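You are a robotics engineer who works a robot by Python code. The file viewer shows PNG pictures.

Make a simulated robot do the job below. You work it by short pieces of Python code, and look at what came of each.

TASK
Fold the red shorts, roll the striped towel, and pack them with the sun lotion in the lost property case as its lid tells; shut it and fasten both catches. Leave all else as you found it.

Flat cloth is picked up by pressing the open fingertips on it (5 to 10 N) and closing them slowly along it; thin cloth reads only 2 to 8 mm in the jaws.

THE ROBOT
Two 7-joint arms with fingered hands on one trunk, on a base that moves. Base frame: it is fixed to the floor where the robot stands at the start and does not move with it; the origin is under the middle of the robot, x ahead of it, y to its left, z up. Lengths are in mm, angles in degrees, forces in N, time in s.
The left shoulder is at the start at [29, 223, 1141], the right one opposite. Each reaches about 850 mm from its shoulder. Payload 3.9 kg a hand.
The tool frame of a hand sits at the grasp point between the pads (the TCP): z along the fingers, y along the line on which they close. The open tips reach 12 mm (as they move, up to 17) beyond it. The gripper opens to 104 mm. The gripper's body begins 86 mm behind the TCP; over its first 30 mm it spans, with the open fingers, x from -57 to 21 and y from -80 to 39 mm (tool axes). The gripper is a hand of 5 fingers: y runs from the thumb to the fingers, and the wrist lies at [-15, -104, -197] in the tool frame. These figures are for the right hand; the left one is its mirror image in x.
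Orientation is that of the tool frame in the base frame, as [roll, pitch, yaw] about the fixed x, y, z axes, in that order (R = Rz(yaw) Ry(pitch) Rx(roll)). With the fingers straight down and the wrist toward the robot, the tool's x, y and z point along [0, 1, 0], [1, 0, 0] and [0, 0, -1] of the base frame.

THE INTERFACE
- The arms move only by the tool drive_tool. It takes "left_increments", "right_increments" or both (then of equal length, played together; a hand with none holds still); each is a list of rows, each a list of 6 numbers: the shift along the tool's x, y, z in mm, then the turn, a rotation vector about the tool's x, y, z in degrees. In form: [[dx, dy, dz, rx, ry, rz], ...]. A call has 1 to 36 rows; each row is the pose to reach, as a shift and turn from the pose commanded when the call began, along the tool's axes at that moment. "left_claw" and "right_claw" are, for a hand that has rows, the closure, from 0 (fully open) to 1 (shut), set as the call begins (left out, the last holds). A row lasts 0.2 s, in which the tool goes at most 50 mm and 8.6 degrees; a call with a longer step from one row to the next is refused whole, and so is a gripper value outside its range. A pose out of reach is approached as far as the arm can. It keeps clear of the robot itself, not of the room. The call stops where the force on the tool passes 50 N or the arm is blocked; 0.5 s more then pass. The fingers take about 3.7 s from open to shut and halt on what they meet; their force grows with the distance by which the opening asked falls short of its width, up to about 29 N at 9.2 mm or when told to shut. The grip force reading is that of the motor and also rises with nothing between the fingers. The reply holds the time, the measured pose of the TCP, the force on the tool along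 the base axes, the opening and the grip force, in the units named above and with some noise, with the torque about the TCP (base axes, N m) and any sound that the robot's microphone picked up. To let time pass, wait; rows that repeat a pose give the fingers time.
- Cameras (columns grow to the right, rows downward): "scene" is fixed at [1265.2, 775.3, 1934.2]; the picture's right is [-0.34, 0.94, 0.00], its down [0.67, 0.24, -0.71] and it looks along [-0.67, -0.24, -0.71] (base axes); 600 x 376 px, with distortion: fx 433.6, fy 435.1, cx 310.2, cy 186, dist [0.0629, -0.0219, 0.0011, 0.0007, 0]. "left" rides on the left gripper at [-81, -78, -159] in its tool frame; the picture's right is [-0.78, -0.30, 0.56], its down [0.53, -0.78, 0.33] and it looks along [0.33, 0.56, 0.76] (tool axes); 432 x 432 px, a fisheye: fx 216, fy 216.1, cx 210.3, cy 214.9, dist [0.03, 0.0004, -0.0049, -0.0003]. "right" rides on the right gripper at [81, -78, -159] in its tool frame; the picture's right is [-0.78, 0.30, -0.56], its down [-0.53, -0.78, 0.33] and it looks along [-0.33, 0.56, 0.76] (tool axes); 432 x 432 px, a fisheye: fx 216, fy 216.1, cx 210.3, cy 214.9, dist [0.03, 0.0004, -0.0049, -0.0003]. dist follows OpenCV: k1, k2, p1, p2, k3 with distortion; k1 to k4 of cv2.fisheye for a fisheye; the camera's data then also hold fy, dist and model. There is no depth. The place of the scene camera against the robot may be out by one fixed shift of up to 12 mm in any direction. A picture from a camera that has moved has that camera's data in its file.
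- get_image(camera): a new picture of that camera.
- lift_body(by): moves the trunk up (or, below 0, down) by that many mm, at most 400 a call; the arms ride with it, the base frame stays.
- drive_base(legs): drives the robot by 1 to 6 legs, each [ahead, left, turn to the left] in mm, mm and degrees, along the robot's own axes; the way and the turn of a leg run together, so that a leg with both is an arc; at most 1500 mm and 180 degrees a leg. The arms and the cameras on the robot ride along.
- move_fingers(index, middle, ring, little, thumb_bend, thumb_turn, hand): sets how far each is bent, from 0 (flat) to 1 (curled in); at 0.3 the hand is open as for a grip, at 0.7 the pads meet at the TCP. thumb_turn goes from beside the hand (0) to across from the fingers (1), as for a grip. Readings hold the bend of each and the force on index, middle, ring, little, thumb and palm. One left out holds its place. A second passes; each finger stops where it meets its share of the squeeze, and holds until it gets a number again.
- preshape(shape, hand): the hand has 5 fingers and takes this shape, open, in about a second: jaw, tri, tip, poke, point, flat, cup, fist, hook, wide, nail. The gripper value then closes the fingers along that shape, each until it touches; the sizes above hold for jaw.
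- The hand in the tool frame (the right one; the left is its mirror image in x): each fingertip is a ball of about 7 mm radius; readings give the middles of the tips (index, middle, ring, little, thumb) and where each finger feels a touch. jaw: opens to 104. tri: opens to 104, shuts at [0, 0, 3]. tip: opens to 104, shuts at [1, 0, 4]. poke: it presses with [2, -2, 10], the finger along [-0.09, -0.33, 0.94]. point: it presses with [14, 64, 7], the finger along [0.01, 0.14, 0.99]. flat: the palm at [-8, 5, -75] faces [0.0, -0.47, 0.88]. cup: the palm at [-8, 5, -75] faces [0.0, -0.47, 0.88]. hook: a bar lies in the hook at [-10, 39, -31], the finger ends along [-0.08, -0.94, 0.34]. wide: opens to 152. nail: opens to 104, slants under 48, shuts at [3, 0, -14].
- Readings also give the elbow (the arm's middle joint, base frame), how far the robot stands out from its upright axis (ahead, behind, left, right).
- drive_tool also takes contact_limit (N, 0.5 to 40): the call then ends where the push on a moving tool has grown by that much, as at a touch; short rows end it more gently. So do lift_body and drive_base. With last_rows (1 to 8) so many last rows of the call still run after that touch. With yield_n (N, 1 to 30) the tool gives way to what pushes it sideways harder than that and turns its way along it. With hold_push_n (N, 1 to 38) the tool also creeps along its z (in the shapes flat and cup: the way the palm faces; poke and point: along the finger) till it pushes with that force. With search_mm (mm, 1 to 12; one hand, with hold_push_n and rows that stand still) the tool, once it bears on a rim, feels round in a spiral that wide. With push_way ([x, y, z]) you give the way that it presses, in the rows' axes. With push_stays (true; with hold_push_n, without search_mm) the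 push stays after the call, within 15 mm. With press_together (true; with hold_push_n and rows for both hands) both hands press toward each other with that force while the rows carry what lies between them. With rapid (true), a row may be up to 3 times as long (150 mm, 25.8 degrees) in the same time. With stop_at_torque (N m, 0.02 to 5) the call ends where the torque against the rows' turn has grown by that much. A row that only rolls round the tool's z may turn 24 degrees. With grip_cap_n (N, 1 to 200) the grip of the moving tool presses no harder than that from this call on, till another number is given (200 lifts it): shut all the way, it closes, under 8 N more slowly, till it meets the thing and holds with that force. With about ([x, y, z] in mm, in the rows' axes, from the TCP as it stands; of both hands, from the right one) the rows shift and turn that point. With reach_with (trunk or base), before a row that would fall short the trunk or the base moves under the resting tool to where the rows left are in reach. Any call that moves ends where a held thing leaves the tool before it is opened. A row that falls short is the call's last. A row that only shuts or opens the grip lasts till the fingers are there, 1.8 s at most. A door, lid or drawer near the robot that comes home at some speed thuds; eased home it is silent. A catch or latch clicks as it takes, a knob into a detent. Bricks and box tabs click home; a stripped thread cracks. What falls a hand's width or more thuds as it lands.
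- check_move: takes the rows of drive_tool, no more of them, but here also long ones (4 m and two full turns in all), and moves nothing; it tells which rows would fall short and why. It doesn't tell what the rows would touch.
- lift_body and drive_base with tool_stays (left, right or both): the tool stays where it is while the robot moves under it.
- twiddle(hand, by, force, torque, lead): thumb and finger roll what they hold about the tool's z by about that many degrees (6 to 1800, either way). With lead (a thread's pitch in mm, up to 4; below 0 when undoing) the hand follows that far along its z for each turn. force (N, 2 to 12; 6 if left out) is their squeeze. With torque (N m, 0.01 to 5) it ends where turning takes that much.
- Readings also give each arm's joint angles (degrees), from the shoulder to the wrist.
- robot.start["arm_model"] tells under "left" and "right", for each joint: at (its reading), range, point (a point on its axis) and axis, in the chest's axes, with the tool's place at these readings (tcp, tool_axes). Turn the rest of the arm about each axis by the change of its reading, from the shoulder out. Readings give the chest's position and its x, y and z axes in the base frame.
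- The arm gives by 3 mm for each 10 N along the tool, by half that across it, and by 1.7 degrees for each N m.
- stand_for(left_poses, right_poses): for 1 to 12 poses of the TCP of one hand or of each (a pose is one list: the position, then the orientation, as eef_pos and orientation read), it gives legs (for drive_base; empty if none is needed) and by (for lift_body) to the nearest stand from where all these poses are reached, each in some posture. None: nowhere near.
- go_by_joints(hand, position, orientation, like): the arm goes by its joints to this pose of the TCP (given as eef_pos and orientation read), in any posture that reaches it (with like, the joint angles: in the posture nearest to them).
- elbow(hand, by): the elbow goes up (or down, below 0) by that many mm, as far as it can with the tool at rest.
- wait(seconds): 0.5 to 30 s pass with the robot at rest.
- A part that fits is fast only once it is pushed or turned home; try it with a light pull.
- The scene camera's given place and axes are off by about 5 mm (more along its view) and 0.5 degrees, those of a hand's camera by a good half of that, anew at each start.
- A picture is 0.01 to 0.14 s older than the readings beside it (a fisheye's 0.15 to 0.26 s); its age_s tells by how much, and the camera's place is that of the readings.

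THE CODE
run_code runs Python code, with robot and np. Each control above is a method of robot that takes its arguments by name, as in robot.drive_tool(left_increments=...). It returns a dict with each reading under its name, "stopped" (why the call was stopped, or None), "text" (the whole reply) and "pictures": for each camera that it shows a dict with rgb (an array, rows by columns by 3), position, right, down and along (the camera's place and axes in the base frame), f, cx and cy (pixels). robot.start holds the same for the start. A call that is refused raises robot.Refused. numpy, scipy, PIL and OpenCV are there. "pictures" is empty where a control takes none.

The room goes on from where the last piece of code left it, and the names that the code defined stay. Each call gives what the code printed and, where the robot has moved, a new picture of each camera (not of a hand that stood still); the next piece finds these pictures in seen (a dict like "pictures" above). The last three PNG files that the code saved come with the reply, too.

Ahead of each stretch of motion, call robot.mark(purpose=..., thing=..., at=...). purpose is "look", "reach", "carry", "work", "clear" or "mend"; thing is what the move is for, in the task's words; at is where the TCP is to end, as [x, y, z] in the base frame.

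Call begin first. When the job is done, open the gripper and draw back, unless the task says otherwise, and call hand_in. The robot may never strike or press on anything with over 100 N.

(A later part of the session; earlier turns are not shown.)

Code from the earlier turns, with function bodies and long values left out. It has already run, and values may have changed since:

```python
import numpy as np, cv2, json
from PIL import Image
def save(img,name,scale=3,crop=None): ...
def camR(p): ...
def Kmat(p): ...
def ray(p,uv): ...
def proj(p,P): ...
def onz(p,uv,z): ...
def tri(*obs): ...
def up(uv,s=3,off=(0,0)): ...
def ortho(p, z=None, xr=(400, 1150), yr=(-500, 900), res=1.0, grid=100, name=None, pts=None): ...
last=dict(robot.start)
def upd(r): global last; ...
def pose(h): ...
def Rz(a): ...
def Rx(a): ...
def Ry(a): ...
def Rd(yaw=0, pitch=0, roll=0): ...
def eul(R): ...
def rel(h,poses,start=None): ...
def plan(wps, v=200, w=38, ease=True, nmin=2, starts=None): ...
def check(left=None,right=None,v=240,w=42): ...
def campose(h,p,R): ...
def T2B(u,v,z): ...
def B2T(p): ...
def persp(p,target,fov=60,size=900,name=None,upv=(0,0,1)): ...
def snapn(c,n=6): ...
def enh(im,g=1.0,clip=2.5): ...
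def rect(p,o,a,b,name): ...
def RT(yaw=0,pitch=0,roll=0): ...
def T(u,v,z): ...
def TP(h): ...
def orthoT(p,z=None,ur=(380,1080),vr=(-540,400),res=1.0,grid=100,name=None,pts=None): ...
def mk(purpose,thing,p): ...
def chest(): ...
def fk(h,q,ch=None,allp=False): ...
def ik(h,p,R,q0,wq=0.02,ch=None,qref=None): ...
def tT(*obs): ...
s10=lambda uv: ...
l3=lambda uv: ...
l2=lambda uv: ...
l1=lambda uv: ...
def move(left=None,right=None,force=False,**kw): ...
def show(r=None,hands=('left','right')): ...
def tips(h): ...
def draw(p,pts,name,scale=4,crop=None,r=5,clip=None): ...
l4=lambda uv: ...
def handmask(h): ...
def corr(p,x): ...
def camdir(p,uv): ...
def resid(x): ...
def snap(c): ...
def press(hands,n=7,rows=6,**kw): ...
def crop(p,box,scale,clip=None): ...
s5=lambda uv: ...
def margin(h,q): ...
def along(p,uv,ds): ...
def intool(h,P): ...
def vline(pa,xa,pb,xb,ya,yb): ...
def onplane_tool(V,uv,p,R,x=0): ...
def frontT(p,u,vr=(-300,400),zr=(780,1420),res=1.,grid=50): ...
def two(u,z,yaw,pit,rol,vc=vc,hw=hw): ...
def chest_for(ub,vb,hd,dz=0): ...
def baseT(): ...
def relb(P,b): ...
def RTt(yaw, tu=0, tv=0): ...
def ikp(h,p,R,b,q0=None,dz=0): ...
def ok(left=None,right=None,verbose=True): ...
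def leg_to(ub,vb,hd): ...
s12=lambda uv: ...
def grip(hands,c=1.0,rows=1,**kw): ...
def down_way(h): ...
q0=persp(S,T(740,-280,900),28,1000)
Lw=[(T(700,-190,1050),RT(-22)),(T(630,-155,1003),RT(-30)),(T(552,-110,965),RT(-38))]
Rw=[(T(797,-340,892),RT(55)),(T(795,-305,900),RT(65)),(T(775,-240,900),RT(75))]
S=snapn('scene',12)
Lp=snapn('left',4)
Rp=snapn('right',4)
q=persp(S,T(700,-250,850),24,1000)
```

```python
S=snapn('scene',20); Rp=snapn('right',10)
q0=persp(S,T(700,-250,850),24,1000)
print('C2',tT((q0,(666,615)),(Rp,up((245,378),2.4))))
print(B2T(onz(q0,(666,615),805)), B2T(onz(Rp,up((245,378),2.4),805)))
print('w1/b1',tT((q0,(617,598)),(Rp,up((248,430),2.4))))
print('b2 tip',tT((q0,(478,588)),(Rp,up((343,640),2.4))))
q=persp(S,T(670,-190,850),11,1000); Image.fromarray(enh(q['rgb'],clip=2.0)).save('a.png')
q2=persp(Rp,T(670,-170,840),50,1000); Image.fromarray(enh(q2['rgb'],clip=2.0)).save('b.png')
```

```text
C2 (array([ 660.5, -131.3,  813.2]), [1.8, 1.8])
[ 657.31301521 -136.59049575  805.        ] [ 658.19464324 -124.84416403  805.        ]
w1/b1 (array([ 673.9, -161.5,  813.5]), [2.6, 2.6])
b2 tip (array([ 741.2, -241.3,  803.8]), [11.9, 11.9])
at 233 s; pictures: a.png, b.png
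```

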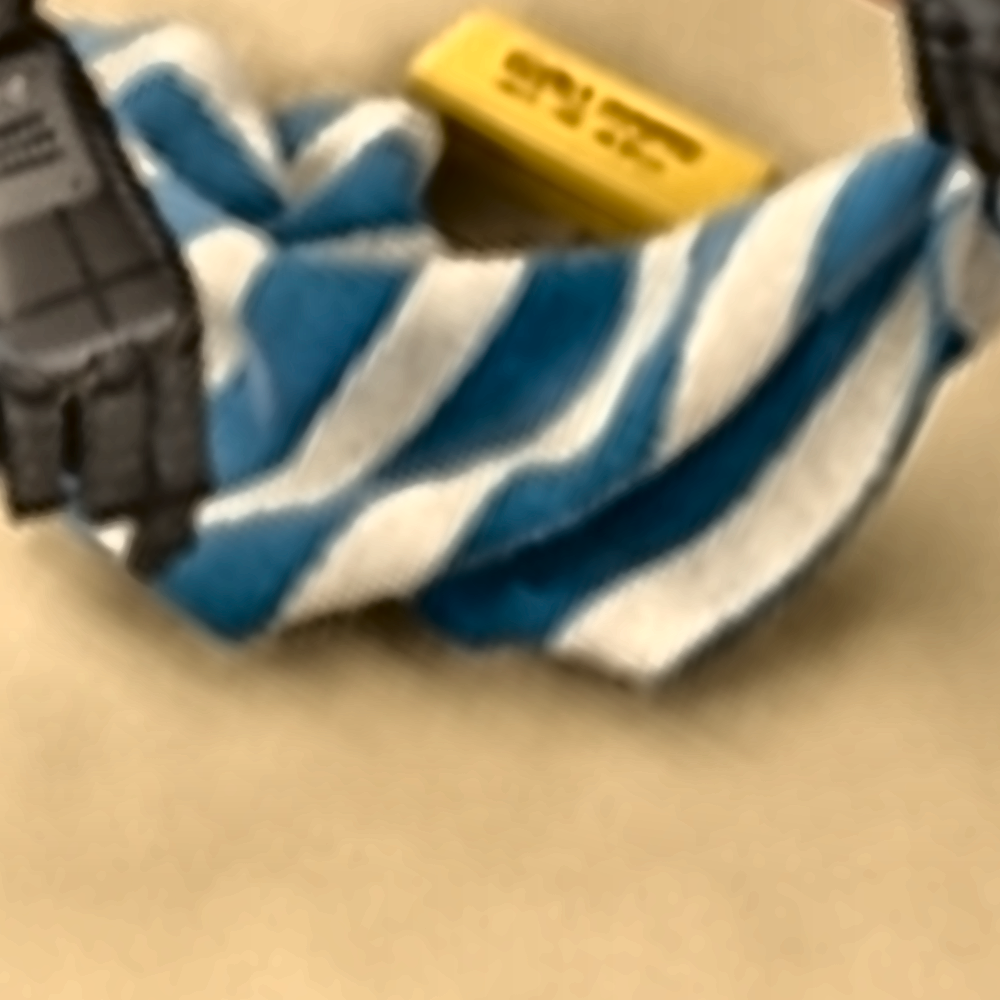

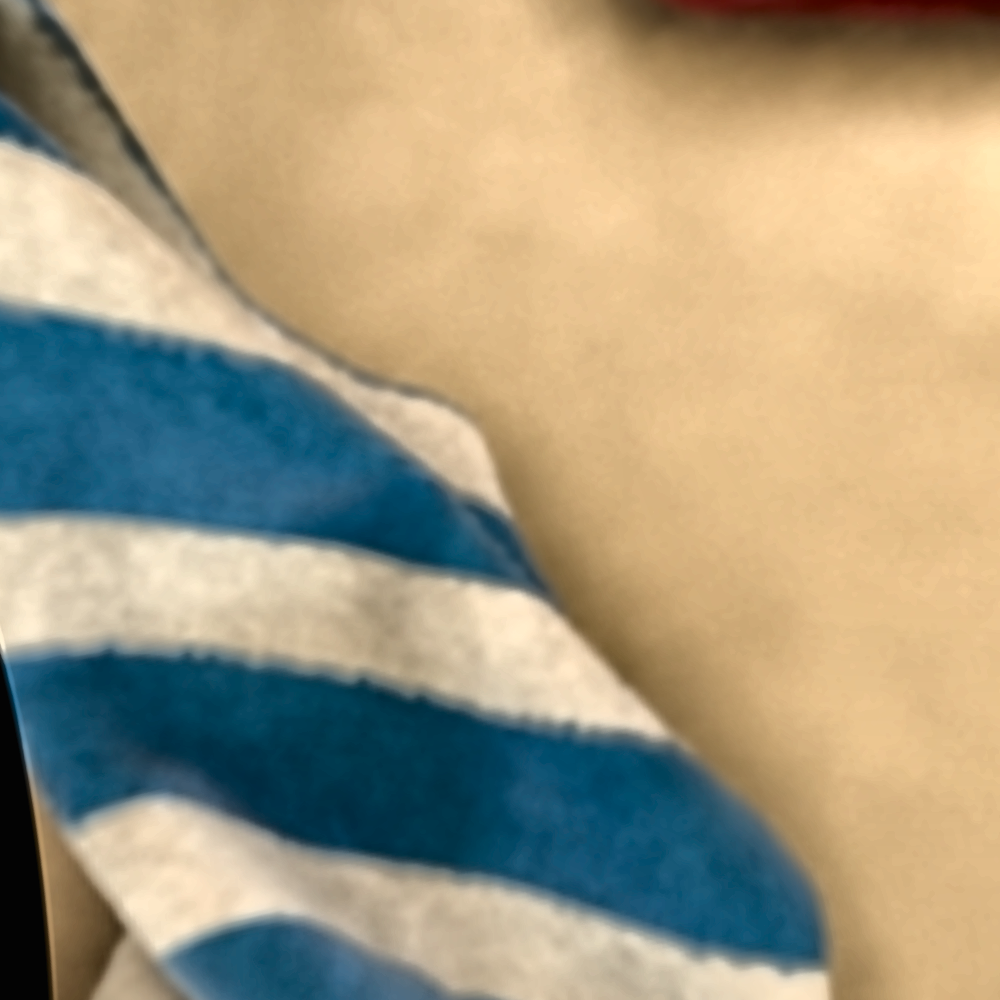

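```python
show()
S=snapn('scene',16); Rp=snapn('right',8)
q=persp(S,T(670,-190,850),11,1000); q2=persp(Rp,T(670,-170,840),50,1000)
# short edge: curves in both views, matched by closest rays
from scipy.interpolate import interp1d
def curve(pts,n=200):
    pts=np.array(pts,float); d=np.r_[0,np.cumsum(np.linalg.norm(np.diff(pts,axis=0),axis=1))]
    return interp1d(d,pts,axis=0)(np.linspace(0,d[-1],n))
es=[(655,688),(720,635),(800,568),(870,495),(920,410),(945,350)]
er=curve([(478,425),(430,397),(380,383),(320,350),(260,310),(210,258),(150,165),(90,75),(30,0)],120)
for e in es:
    best=min((tri((q,e),(q2,tuple(c))) for c in er),key=lambda t:t[1][0])
    print(e,B2T(best[0]).round(),best[1])
o=orthoT(S,808,(560,800),(-320,-60),0.3,20); Image.fromarray(o).save('a.png')
o=orthoT(Rp,808,(560,800),(-320,-60),0.3,20); Image.fromarray(o).save('b.png')
```

```text
t 233.1 stopped: None | sound: 
  left T [ 551.6 -110.1  965.4] F [0.1, -0.2, -0.3] w 0.0 g 28.8 ff [0.0, 0.1, 0.0, 0.0, 0.0, 0.0] j [44.4, 48.8, -44.2, 132.7, 54.3, -81.3, 27.8] elb [ 356.  217. 1047.]
  right T [ 774.8 -239.7  899.3] F [0.2, -0.1, -0.4] w 39.3 g 0.0 ff [0.0, 0.1, 0.0, 0.0, 0.0, 0.0] j [80.8, 10.2, -89.6, 46.2, 111.0, -54.9, -49.7] elb [ 508. -505. 1144.]
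  >> ["left joints allow a turn about the tool's z of: [210.0, -120.0]", "right joints allow a turn about the tool's z of: [140.0, -10.0]"]
(655, 688) [ 662. -131.  811.] [1.9, 1.9]
(720, 635) [ 642. -127.  821.] [0.2, 0.2]
(800, 568) [ 615. -123.  832.] [0.1, 0.1]
(870, 495) [ 594. -116.  852.] [0.2, 0.2]
(920, 410) [ 581. -110.  883.] [0.2, 0.2]
(945, 350) [ 575. -109.  904.] [0.1, 0.1]
at 233 s; pictures: a.png, b.png
```

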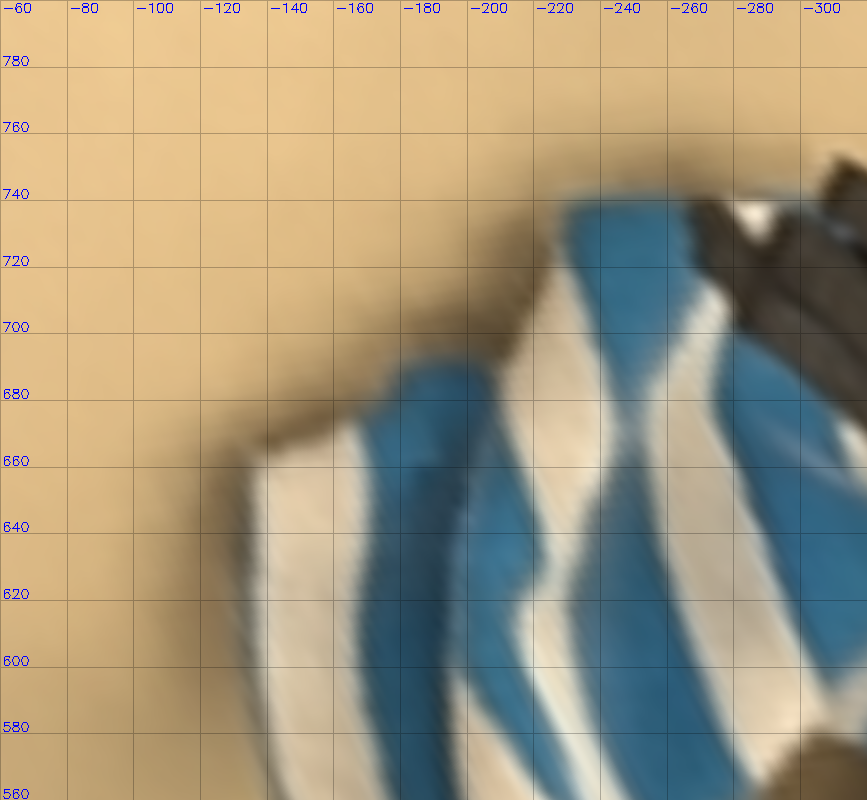

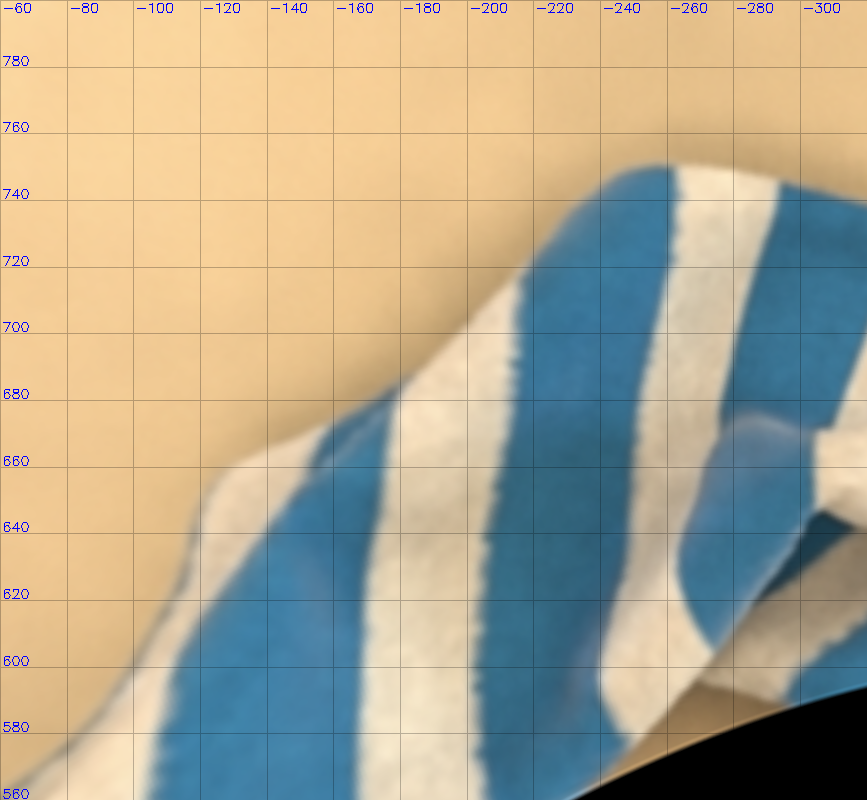

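```python
Lw=[(T(540,-92,938),RT(-38)),(T(522,-72,905),RT(-38))]
Rw=[(T(725,-185,895),RT(77)),(T(668,-138,868),RT(78))]
print(ok(left=Lw+[Lw[-1]],right=Rw+[(T(642,-130,812),RT(78))]))
mk('reach','striped towel',T(645,-132,813))
r=move(left=Lw,right=Rw,v=140)
S=snapn('scene',12); Lp=snapn('left',4); Rp=snapn('right',6)
q=persp(S,T(650,-150,850),14,1000); Image.fromarray(enh(q['rgb'],clip=2.0)).save('a.png')
save(Lp['rgb'],'b.png',2.4); save(Rp['rgb'],'c.png',2.4)
```

```text
5 rows: every row is in reach
True
t 235.1 stopped: None | sound: 
  left T [522.7 -71.9 905.3] F [0.0, -0.6, -0.1] w 0.0 g 28.7 ff [0.1, 0.1, 0.0, 0.0, 0.0, 0.0] j [30.4, 59.7, -43.7, 135.3, 49.0, -67.3, 25.0] elb [ 290.  257. 1054.]
  right T [ 668.3 -137.9  868.1] F [0.1, 0.1, 0.0] w 39.3 g 0.0 ff [0.0, 0.1, 0.0, 0.0, 0.1, 0.0] j [81.9, 8.7, -101.0, 70.5, 99.2, -39.7, -22.5] elb [ 509. -497. 1144.]
  >> ["left joints allow a turn about the tool's z of: [220.0, -60.0]", "right joints allow a turn about the tool's z of: [10.0, -50.0]"]
at 235 s; pictures: scene, right, left, a.png, b.png, c.png
```

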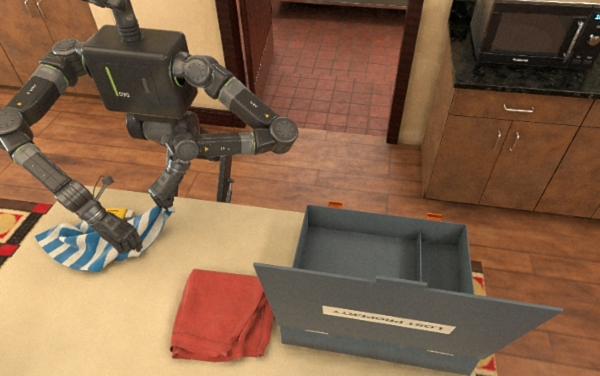

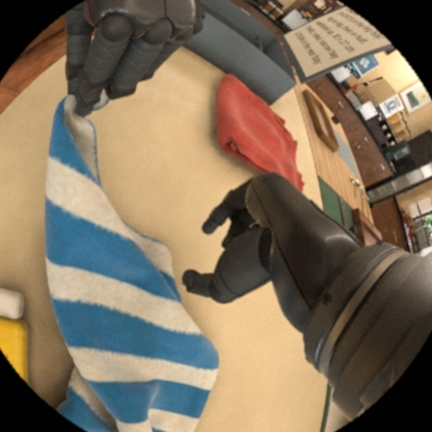

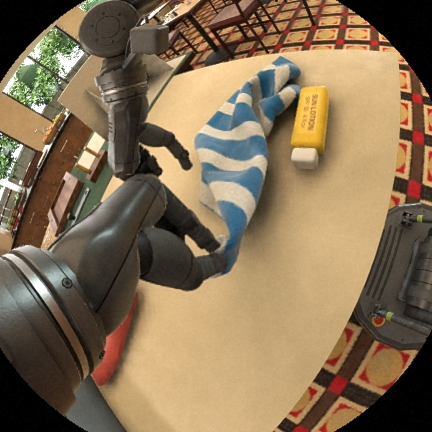

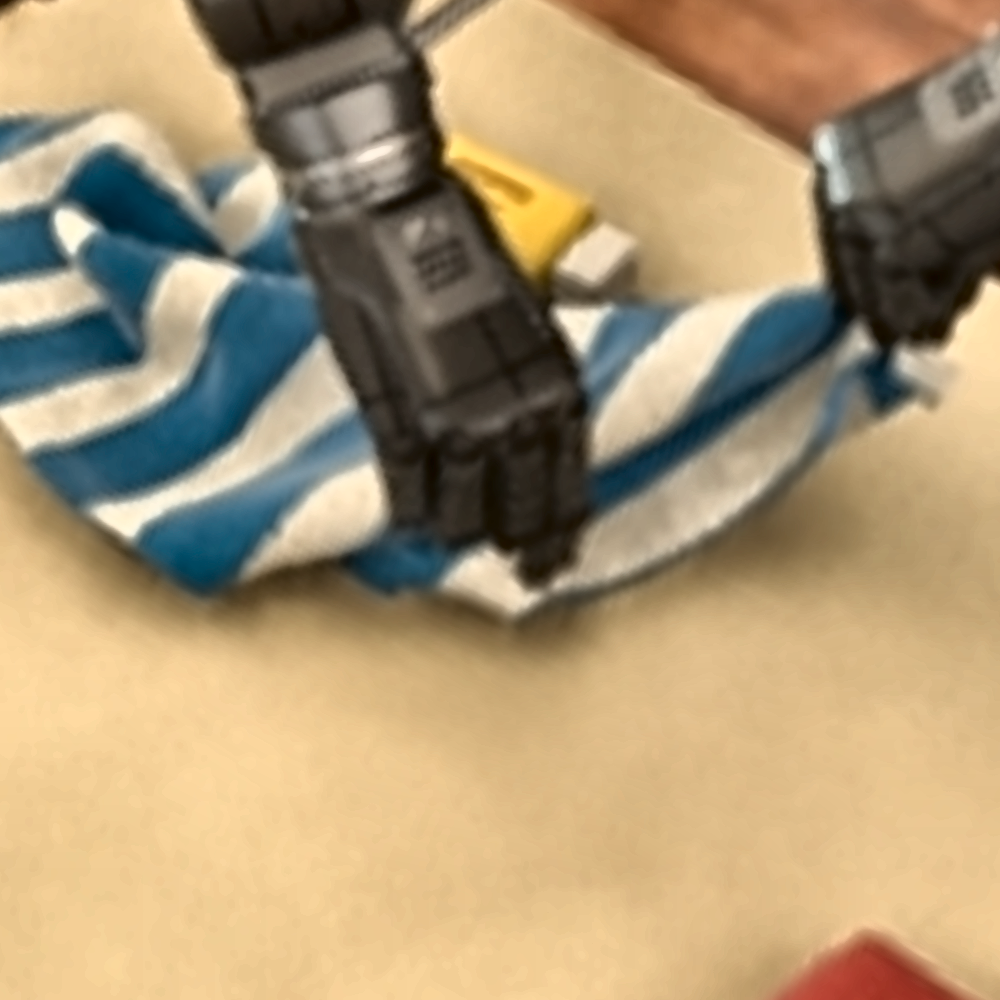

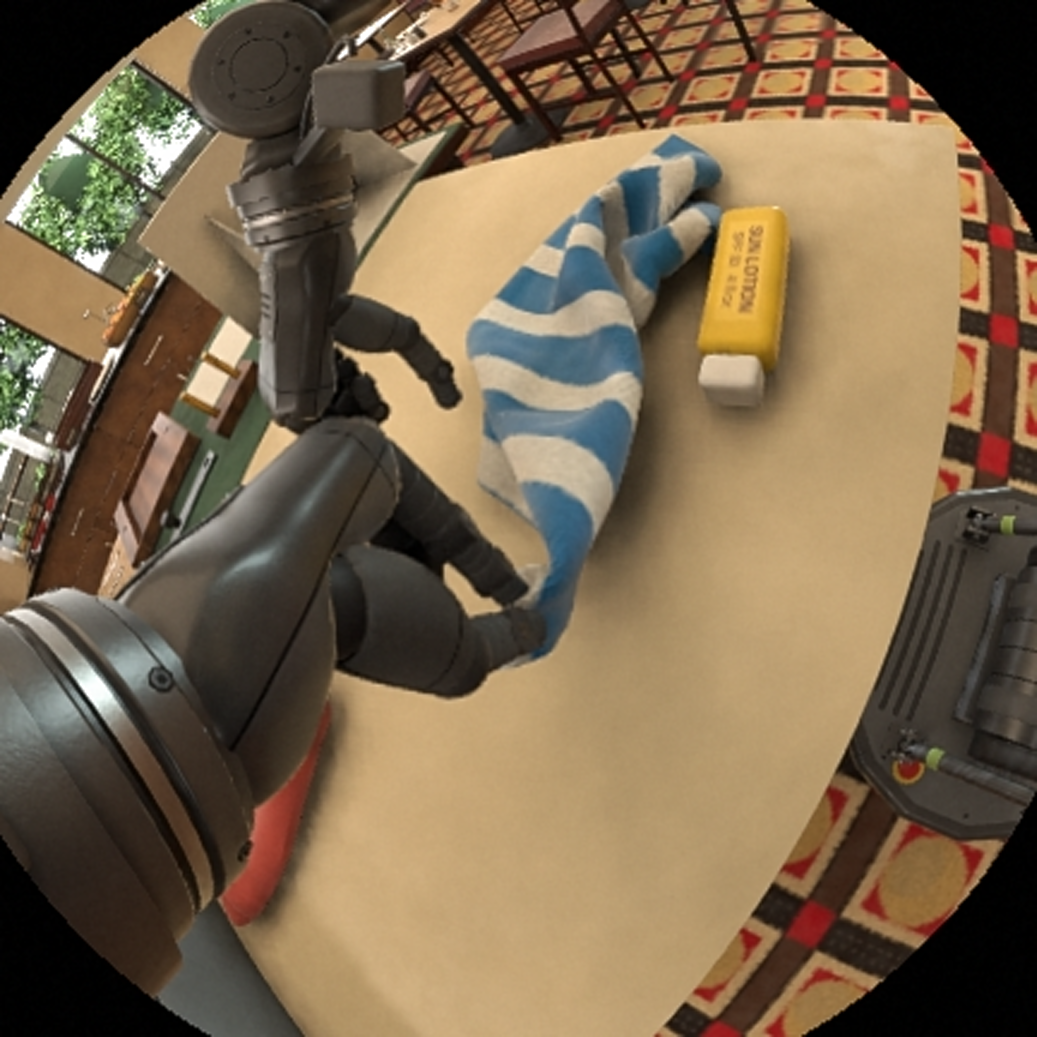

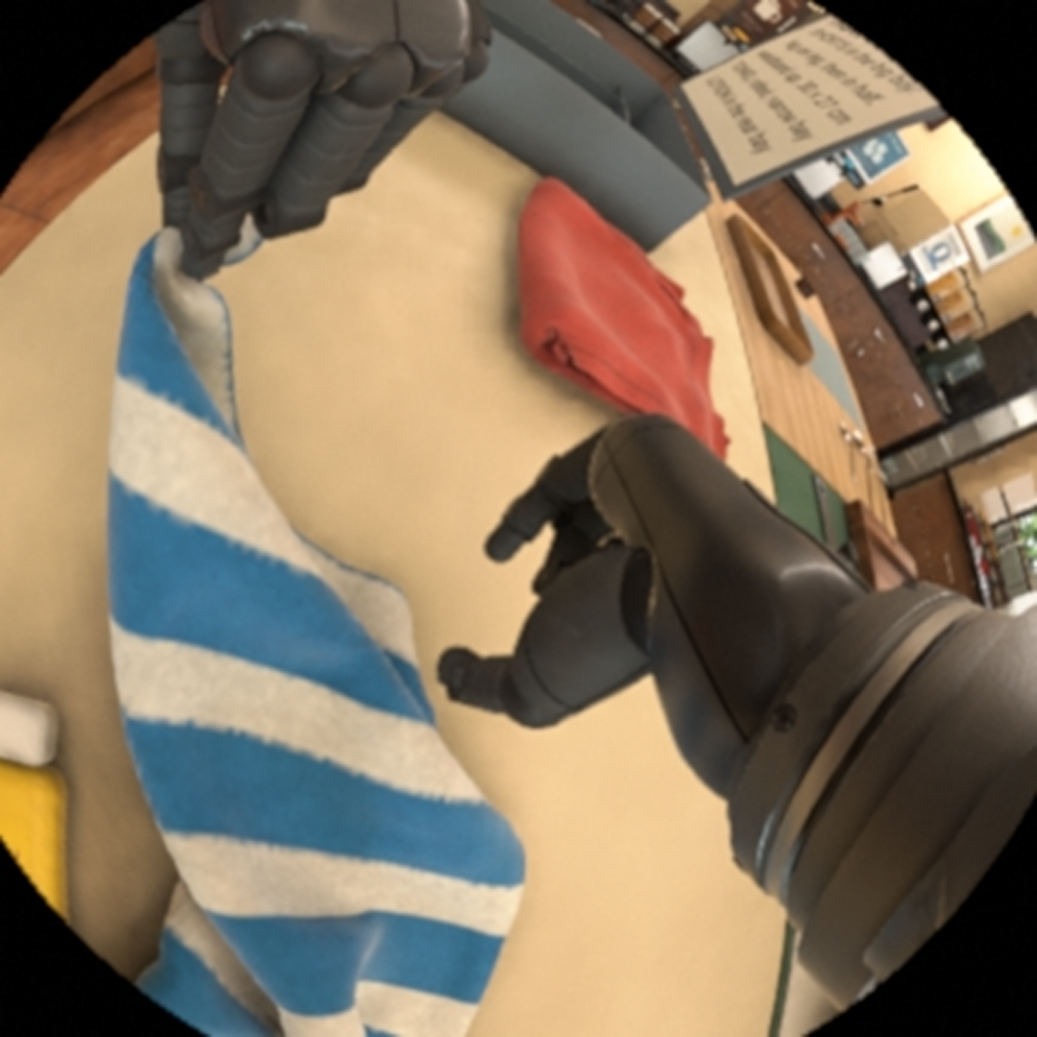

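```python
print('C2',tT((q,(517,617)),(Lp,up((477,485),2.4)),(Rp,up((403,590),2.4))))
print('C2 LR',tT((Lp,up((477,485),2.4)),(Rp,up((403,590),2.4))))
print('w1b1',tT((q,(438,588)),(Lp,up((483,433),2.4)),(Rp,up((417,672),2.4))))
print('ridge w2/b',tT((Lp,up((505,440),2.4)),(Rp,up((335,590),2.4))))
print(B2T(tips('right')[0]),B2T(tips('right')[4]),last['right_fingertips'])
o=orthoT(Rp,809,(560,760),(-260,-40),0.25,20); Image.fromarray(o).save('a.png')
o=orthoT(Lp,809,(560,760),(-260,-40),0.25,20); Image.fromarray(o).save('b.png')
o=orthoT(S,809,(560,760),(-260,-40),0.25,20); Image.fromarray(o).save('c.png')
```

```text
C2 (array([ 658.8, -127. ,  809.5]), [4.2, 1.2, 3.3])
C2 LR (array([ 655.8, -125.5,  811.8]), [0.7, 0.7])
w1b1 (array([ 671.4, -161.2,  811.5]), [0.9, 1.5, 0.9])
ridge w2/b (array([ 614.9, -148.8,  851.1]), [2.4, 2.4])
[ 672.55532465 -112.75975107  864.29113557] [ 661.98276923 -165.00858719  864.7036833 ] [[1.2, 25.5, 3.9], [-9.1, -3.8, -47.3], [-24.7, -6.5, -54.6], [-35.3, -8.3, -62.1], [0.4, -27.8, 3.3]]
at 235 s; pictures: a.png, b.png, c.png
```

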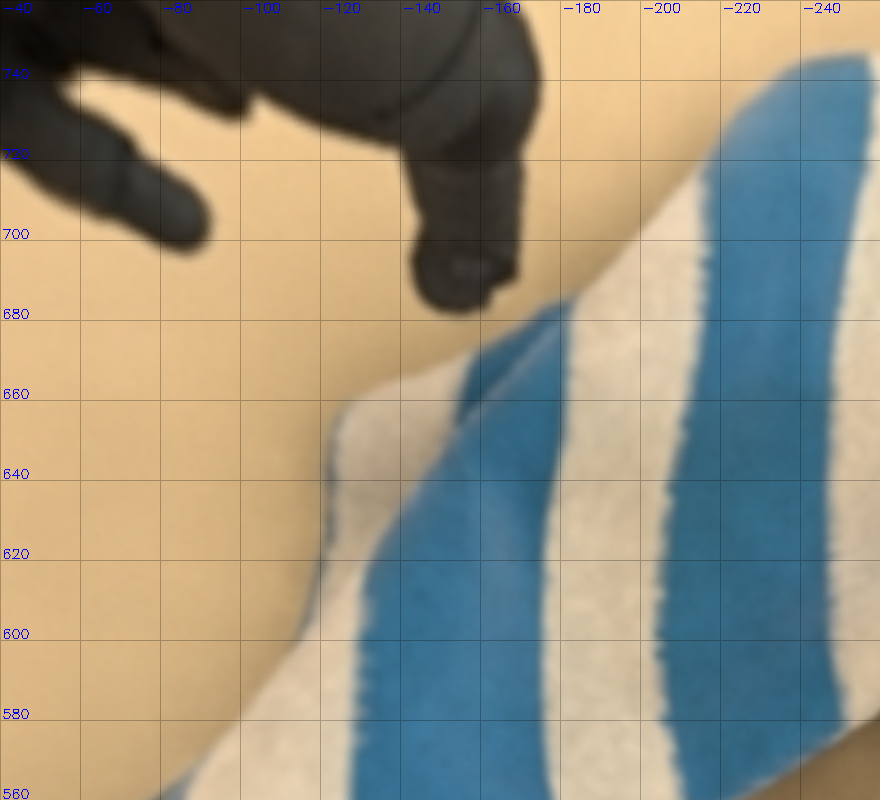

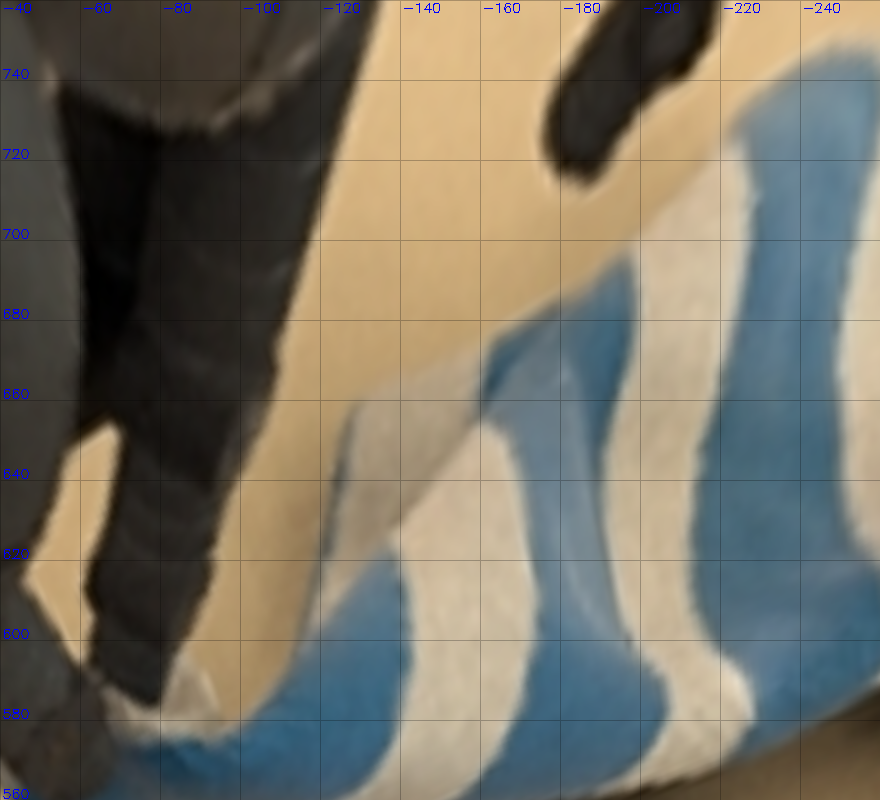

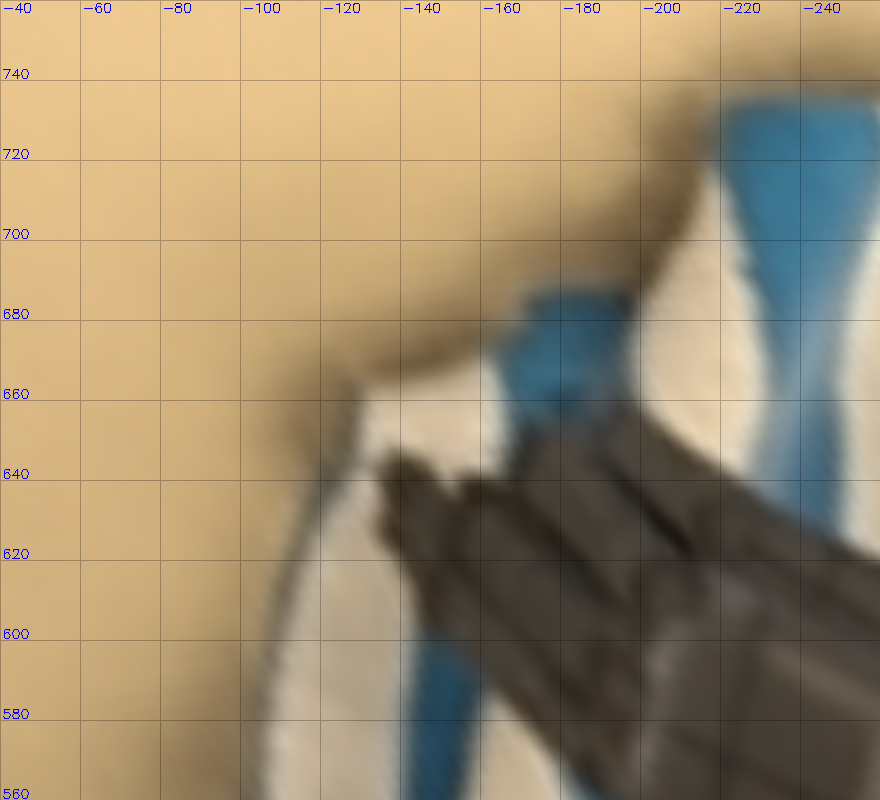

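```python
mk('reach','striped towel',T(649,-123,813))
r=move(right=[(T(654,-122,845),RT(78)),(T(649,-123,820),RT(78))],v=120,rc=0.66,quiet=True)
r=press(['right'],6,5)
Lp=snapn('left',4); Rp=snapn('right',6)
save(Lp['rgb'],'b.png',5,(130,130,300,300)); save(Rp['rgb'],'c.png',5,(110,170,280,340))
```

```text
t 238.4 stopped: None | sound: 
  right T [ 648.8 -122.3  815.1] F [0.1, -0.7, 7.4] w 34.5 g 0.1 ff [0.1, 0.0, 0.0, 0.0, 0.0, 0.0] j [77.3, 5.2, -104.7, 67.8, 95.5, -34.8, -21.2] elb [ 505. -477. 1119.]
  >> ["right joints allow a turn about the tool's z of: [0.0, -50.0]"]
at 238 s; pictures: scene, right, b.png, c.png
```

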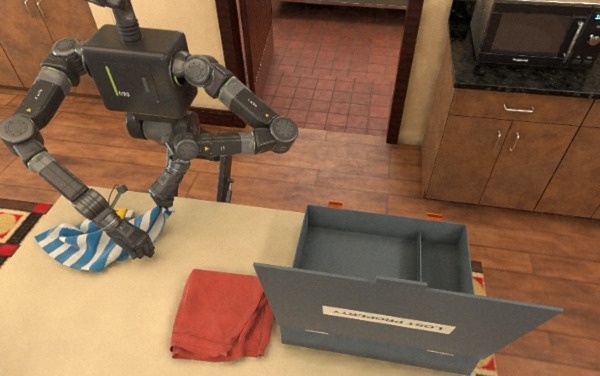

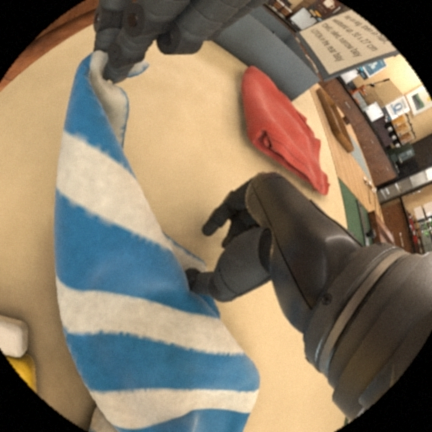

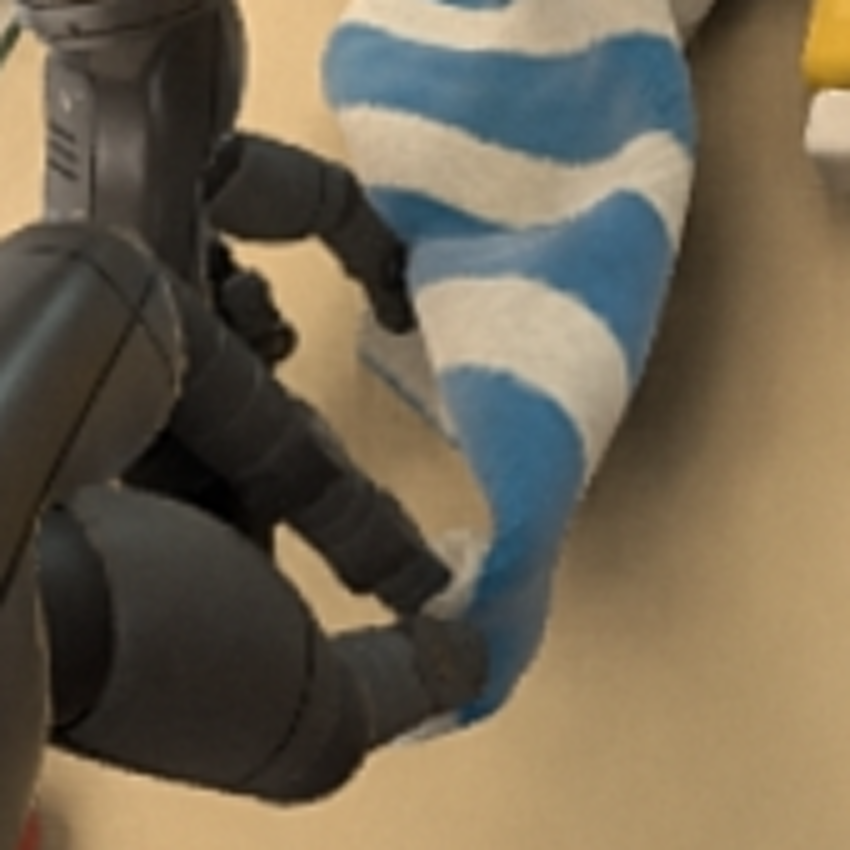

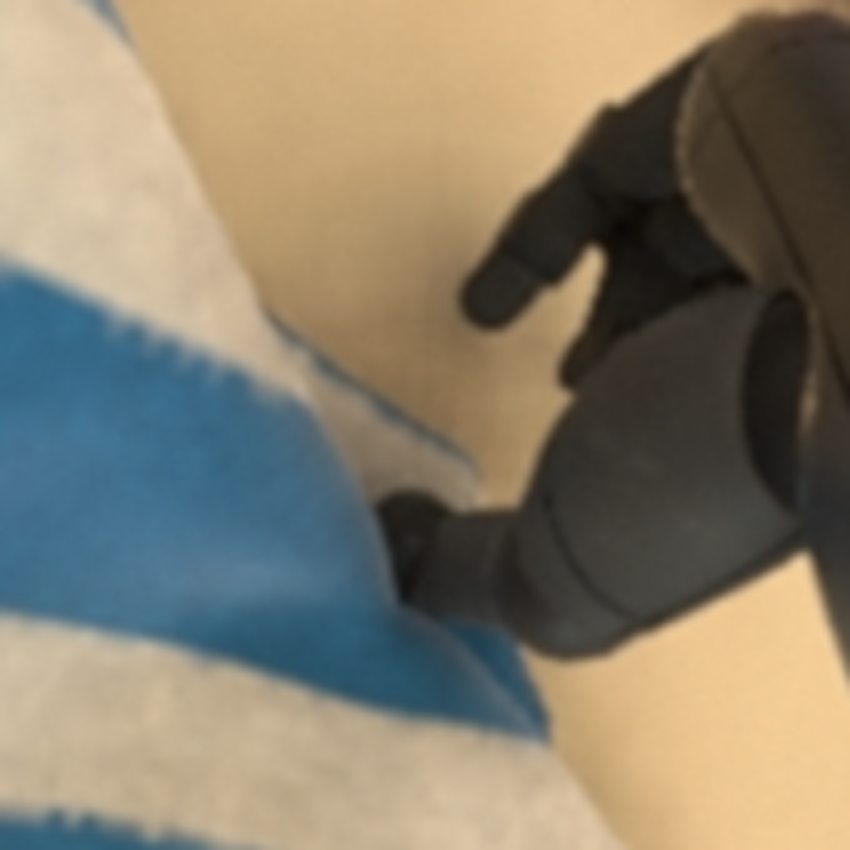

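```python
mk('reach','striped towel',T(649,-123,813))
r=press(['right'],6,10,right_claw=1.0)
Lp=snapn('left',4); Rp=snapn('right',6)
save(Lp['rgb'],'b.png',5,(130,130,300,300)); save(Rp['rgb'],'c.png',5,(110,170,280,340))
print(last['right_fingertips'])
```

```text
t 242.9 stopped: None | sound: 
  right T [ 649.1 -123.1  804.5] F [0.4, -2.1, 6.8] w 0.0 g 28.7 ff [0.1, 0.0, 0.0, 0.0, 0.0, 0.0] j [75.9, 5.0, -104.6, 66.6, 95.2, -34.1, -22.4] elb [ 503. -477. 1111.]
  >> ["right joints allow a turn about the tool's z of: [0.0, -40.0]"]
[[5.8, -21.1, -8.3], [-8.7, 3.2, -53.1], [-24.6, -5.1, -65.6], [-37.2, -6.5, -71.3], [-4.5, 14.9, -7.1]]
at 243 s; pictures: scene, right, b.png, c.png
```

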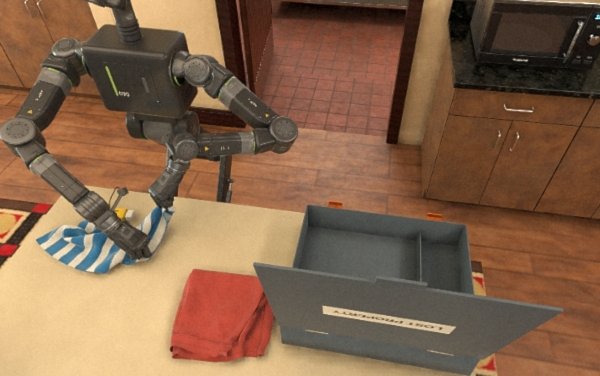

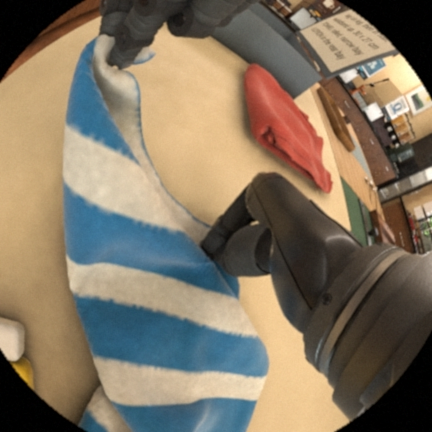

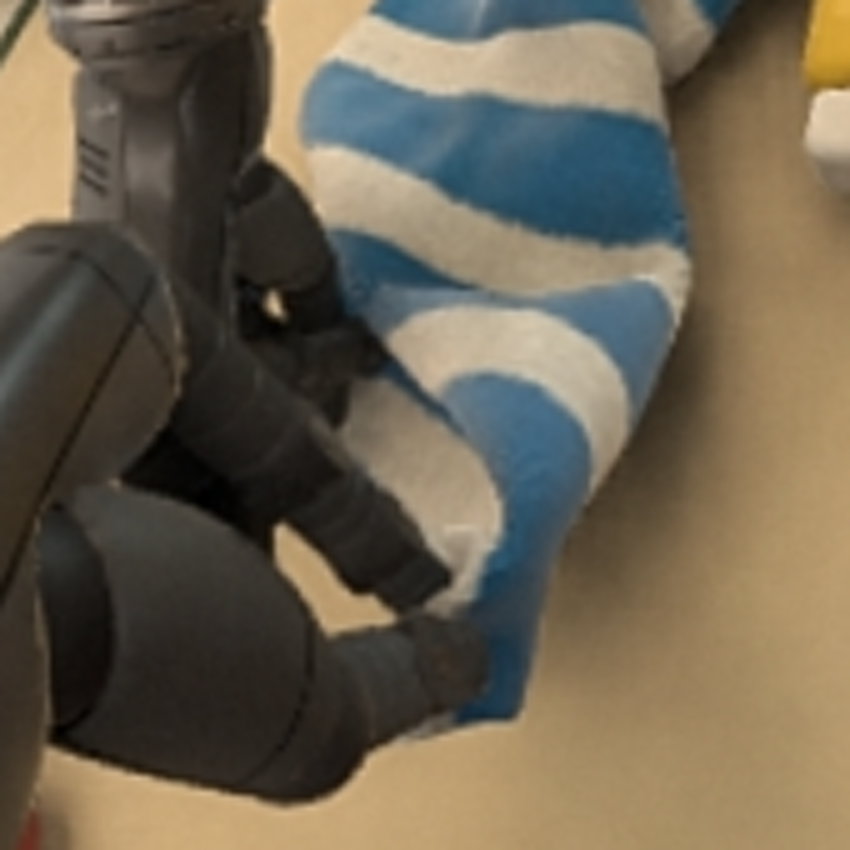

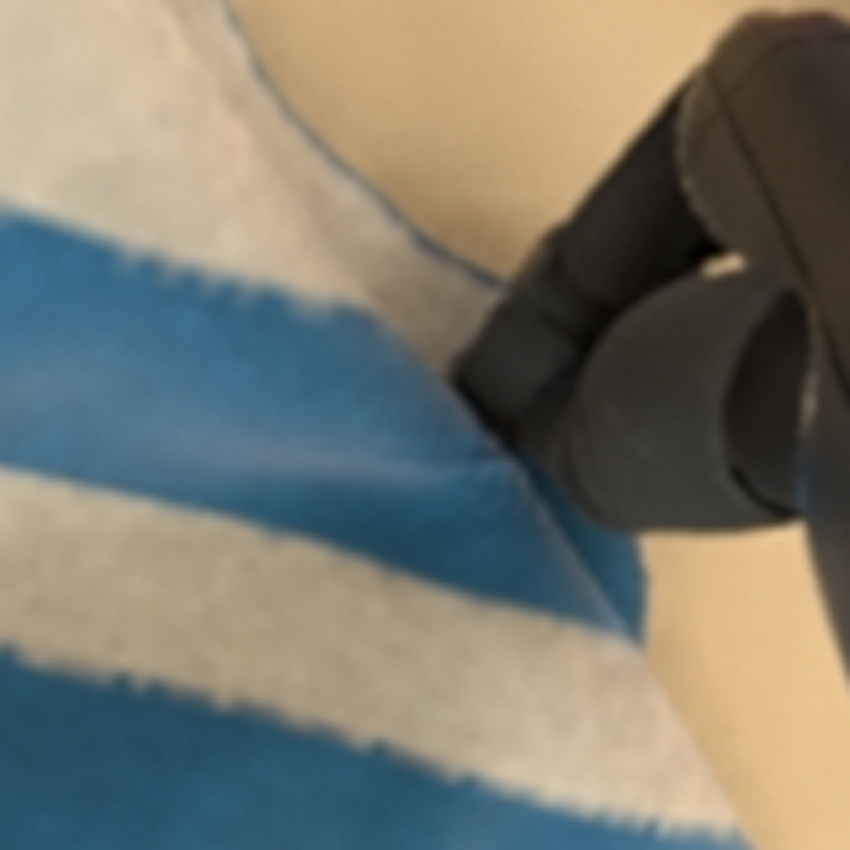

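```python
print(last['left_fingertips']); print({k:v for k,v in last.items() if k.startswith('right_') and k not in('right_joint angles',)})
S=snapn('scene',16)
q=persp(S,T(650,-130,830),8,1000); Image.fromarray(enh(q['rgb'],clip=2.5)).save('a.png')
Lp=snapn('left',10); Rp=snapn('right',10)
Image.fromarray(crop(Lp,(165,165,245,245),12,clip=3)).save('b.png'); Image.fromarray(crop(Rp,(180,190,280,290),10,clip=3)).save('c.png')
```

```text
[[-1.7, 4.6, 4.3], [9.3, -1.7, -58.1], [24.8, -5.2, -65.4], [37.2, -6.1, -69.6], [-2.3, -11.5, 3.2]]
{'right_eef_pos': [660.6, -8.5, 804.5], 'right_orientation': [-179.9, 0.5, 178.2], 'right_contact_force': [0.4, -2.1, 6.8], 'right_moment': [0.02, 0.03, -0.03], 'right_gripper_width': 0.0, 'right_grasp_force': 28.7, 'right_shape': 'tip', 'right_bend': [0.79, 0.96, 1.0, 1.0, 0.88, 1.0], 'right_finger forces': [0.1, 0.0, 0.0, 0.0, 0.0, 0.0], 'right_fingertips': [[5.8, -21.1, -8.3], [-8.7, 3.2, -53.1], [-24.6, -5.1, -65.6], [-37.2, -6.5, -71.3], [-4.5, 14.9, -7.1]], 'right_elbow': [578.0, -382.0, 1111.0], 'right_mean force': [0.07, -0.55, 2.76], 'right_touch': [None, None, None, None, [3.8, -19.1, 12.2]]}
at 243 s; pictures: a.png, b.png, c.png
```

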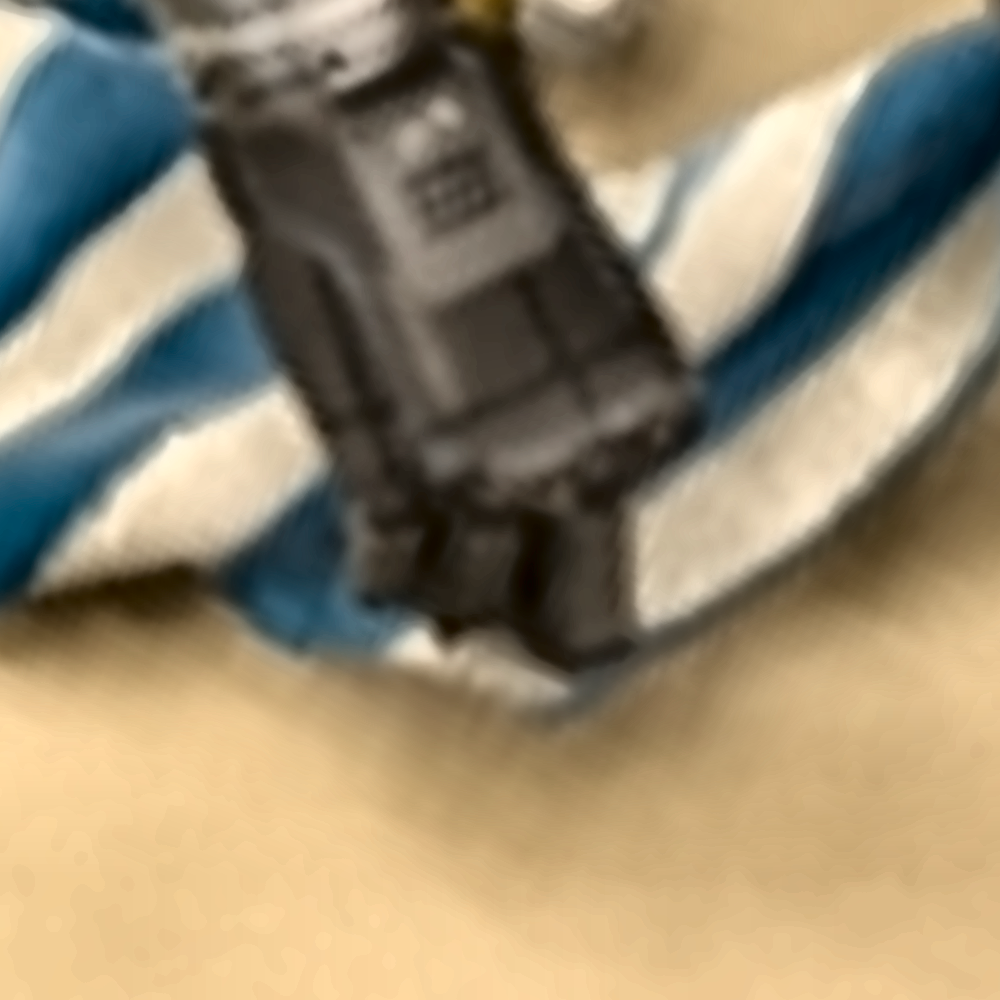

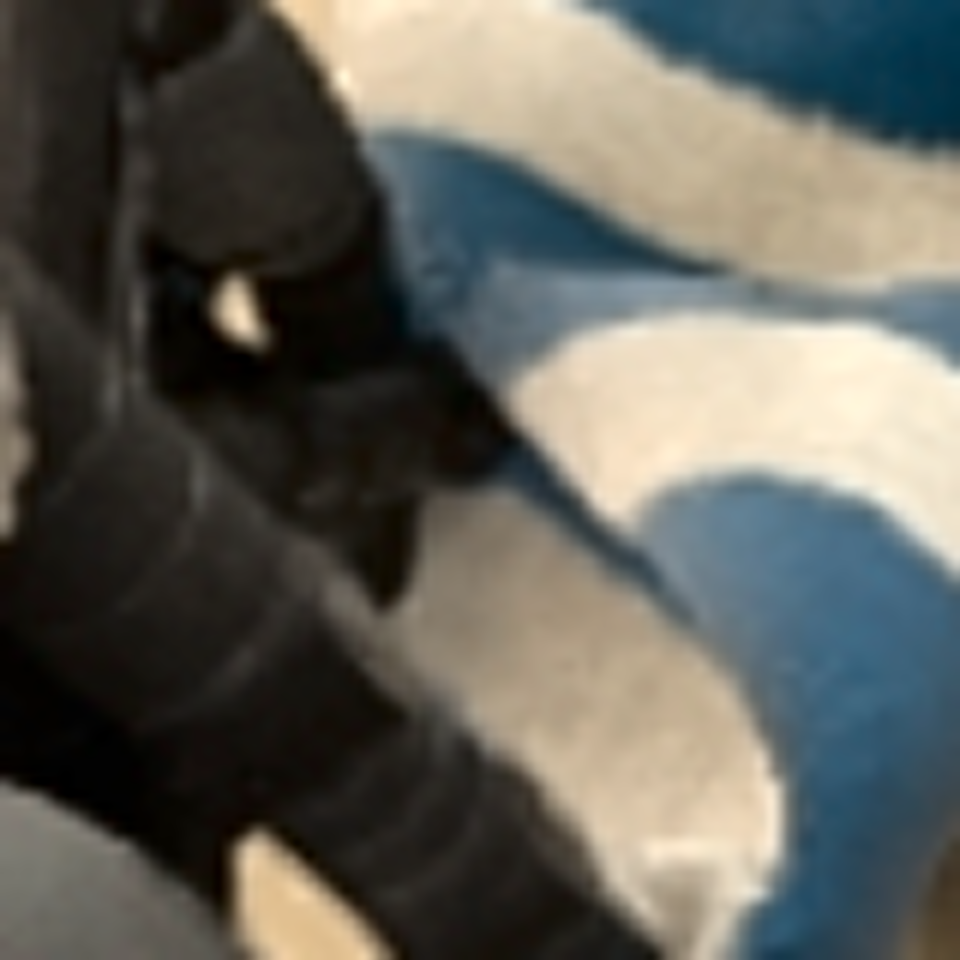

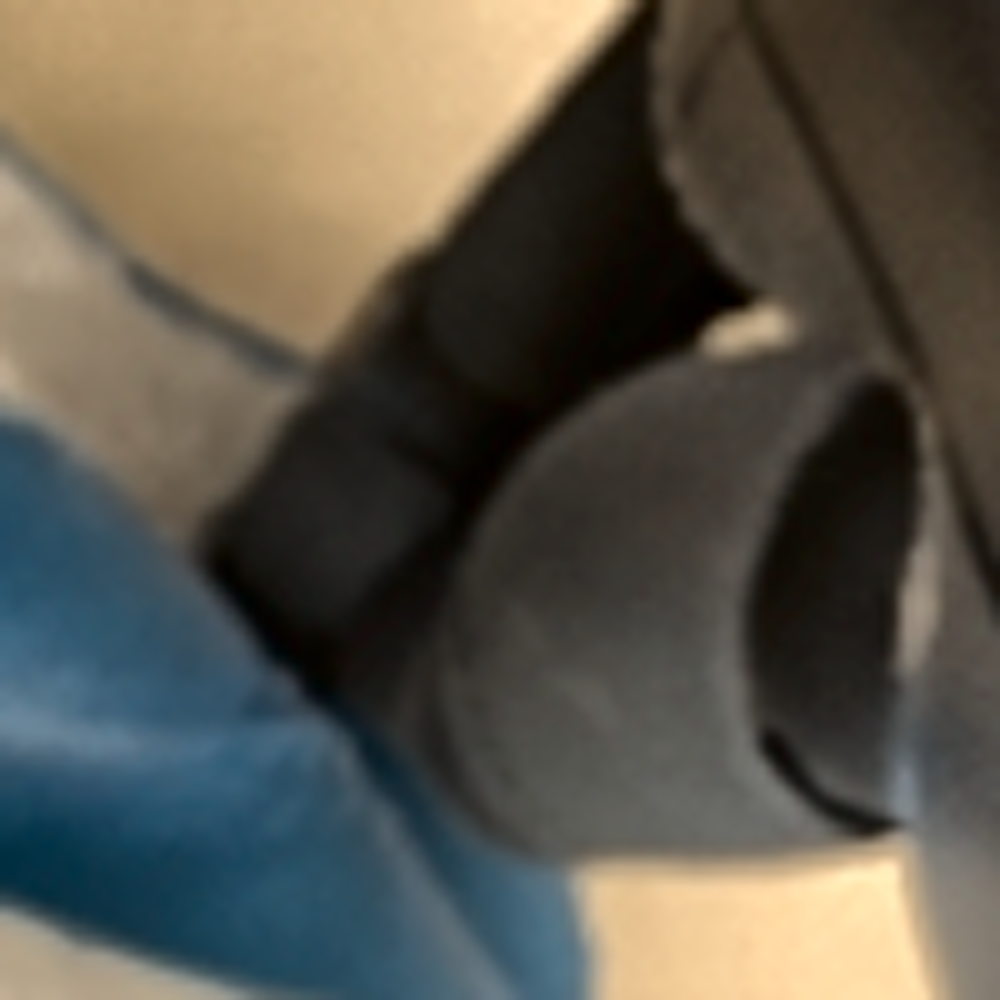

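```python
mk('mend','striped towel',T(660,-110,850))
r=move(right=[(T(651,-121,822),RT(78)),(T(660,-112,850),RT(78))],v=40,rc=0.55,hold=4)
print(last['right_fingertips'])
S=snapn('scene',16); Lp=snapn('left',6); Rp=snapn('right',6)
o=orthoT(Rp,807,(560,760),(-240,-20),0.25,20); Image.fromarray(o).save('a.png')
o=orthoT(Lp,807,(560,760),(-240,-20),0.25,20); Image.fromarray(o).save('b.png')
o=orthoT(S,807,(560,760),(-240,-20),0.25,20); Image.fromarray(o).save('c.png')
```

```text
t 245.6 stopped: None | sound: 
  right T [ 660.  -111.8  846.5] F [-0.1, 0.1, -0.4] w 50.4 g 0.0 ff [0.0, 0.0, 0.1, 0.1, 0.0, 0.0] j [79.0, 4.2, -101.2, 66.3, 97.2, -38.7, -21.8] elb [ 508. -471. 1129.]
  >> ["right joints allow a turn about the tool's z of: [10.0, -40.0]"]
[[-0.3, 31.0, 4.3], [-9.4, -3.4, -47.5], [-24.9, -6.4, -54.3], [-37.1, -9.2, -62.4], [-0.1, -32.2, 3.2]]
at 246 s; pictures: scene, right, a.png, b.png, c.png
```

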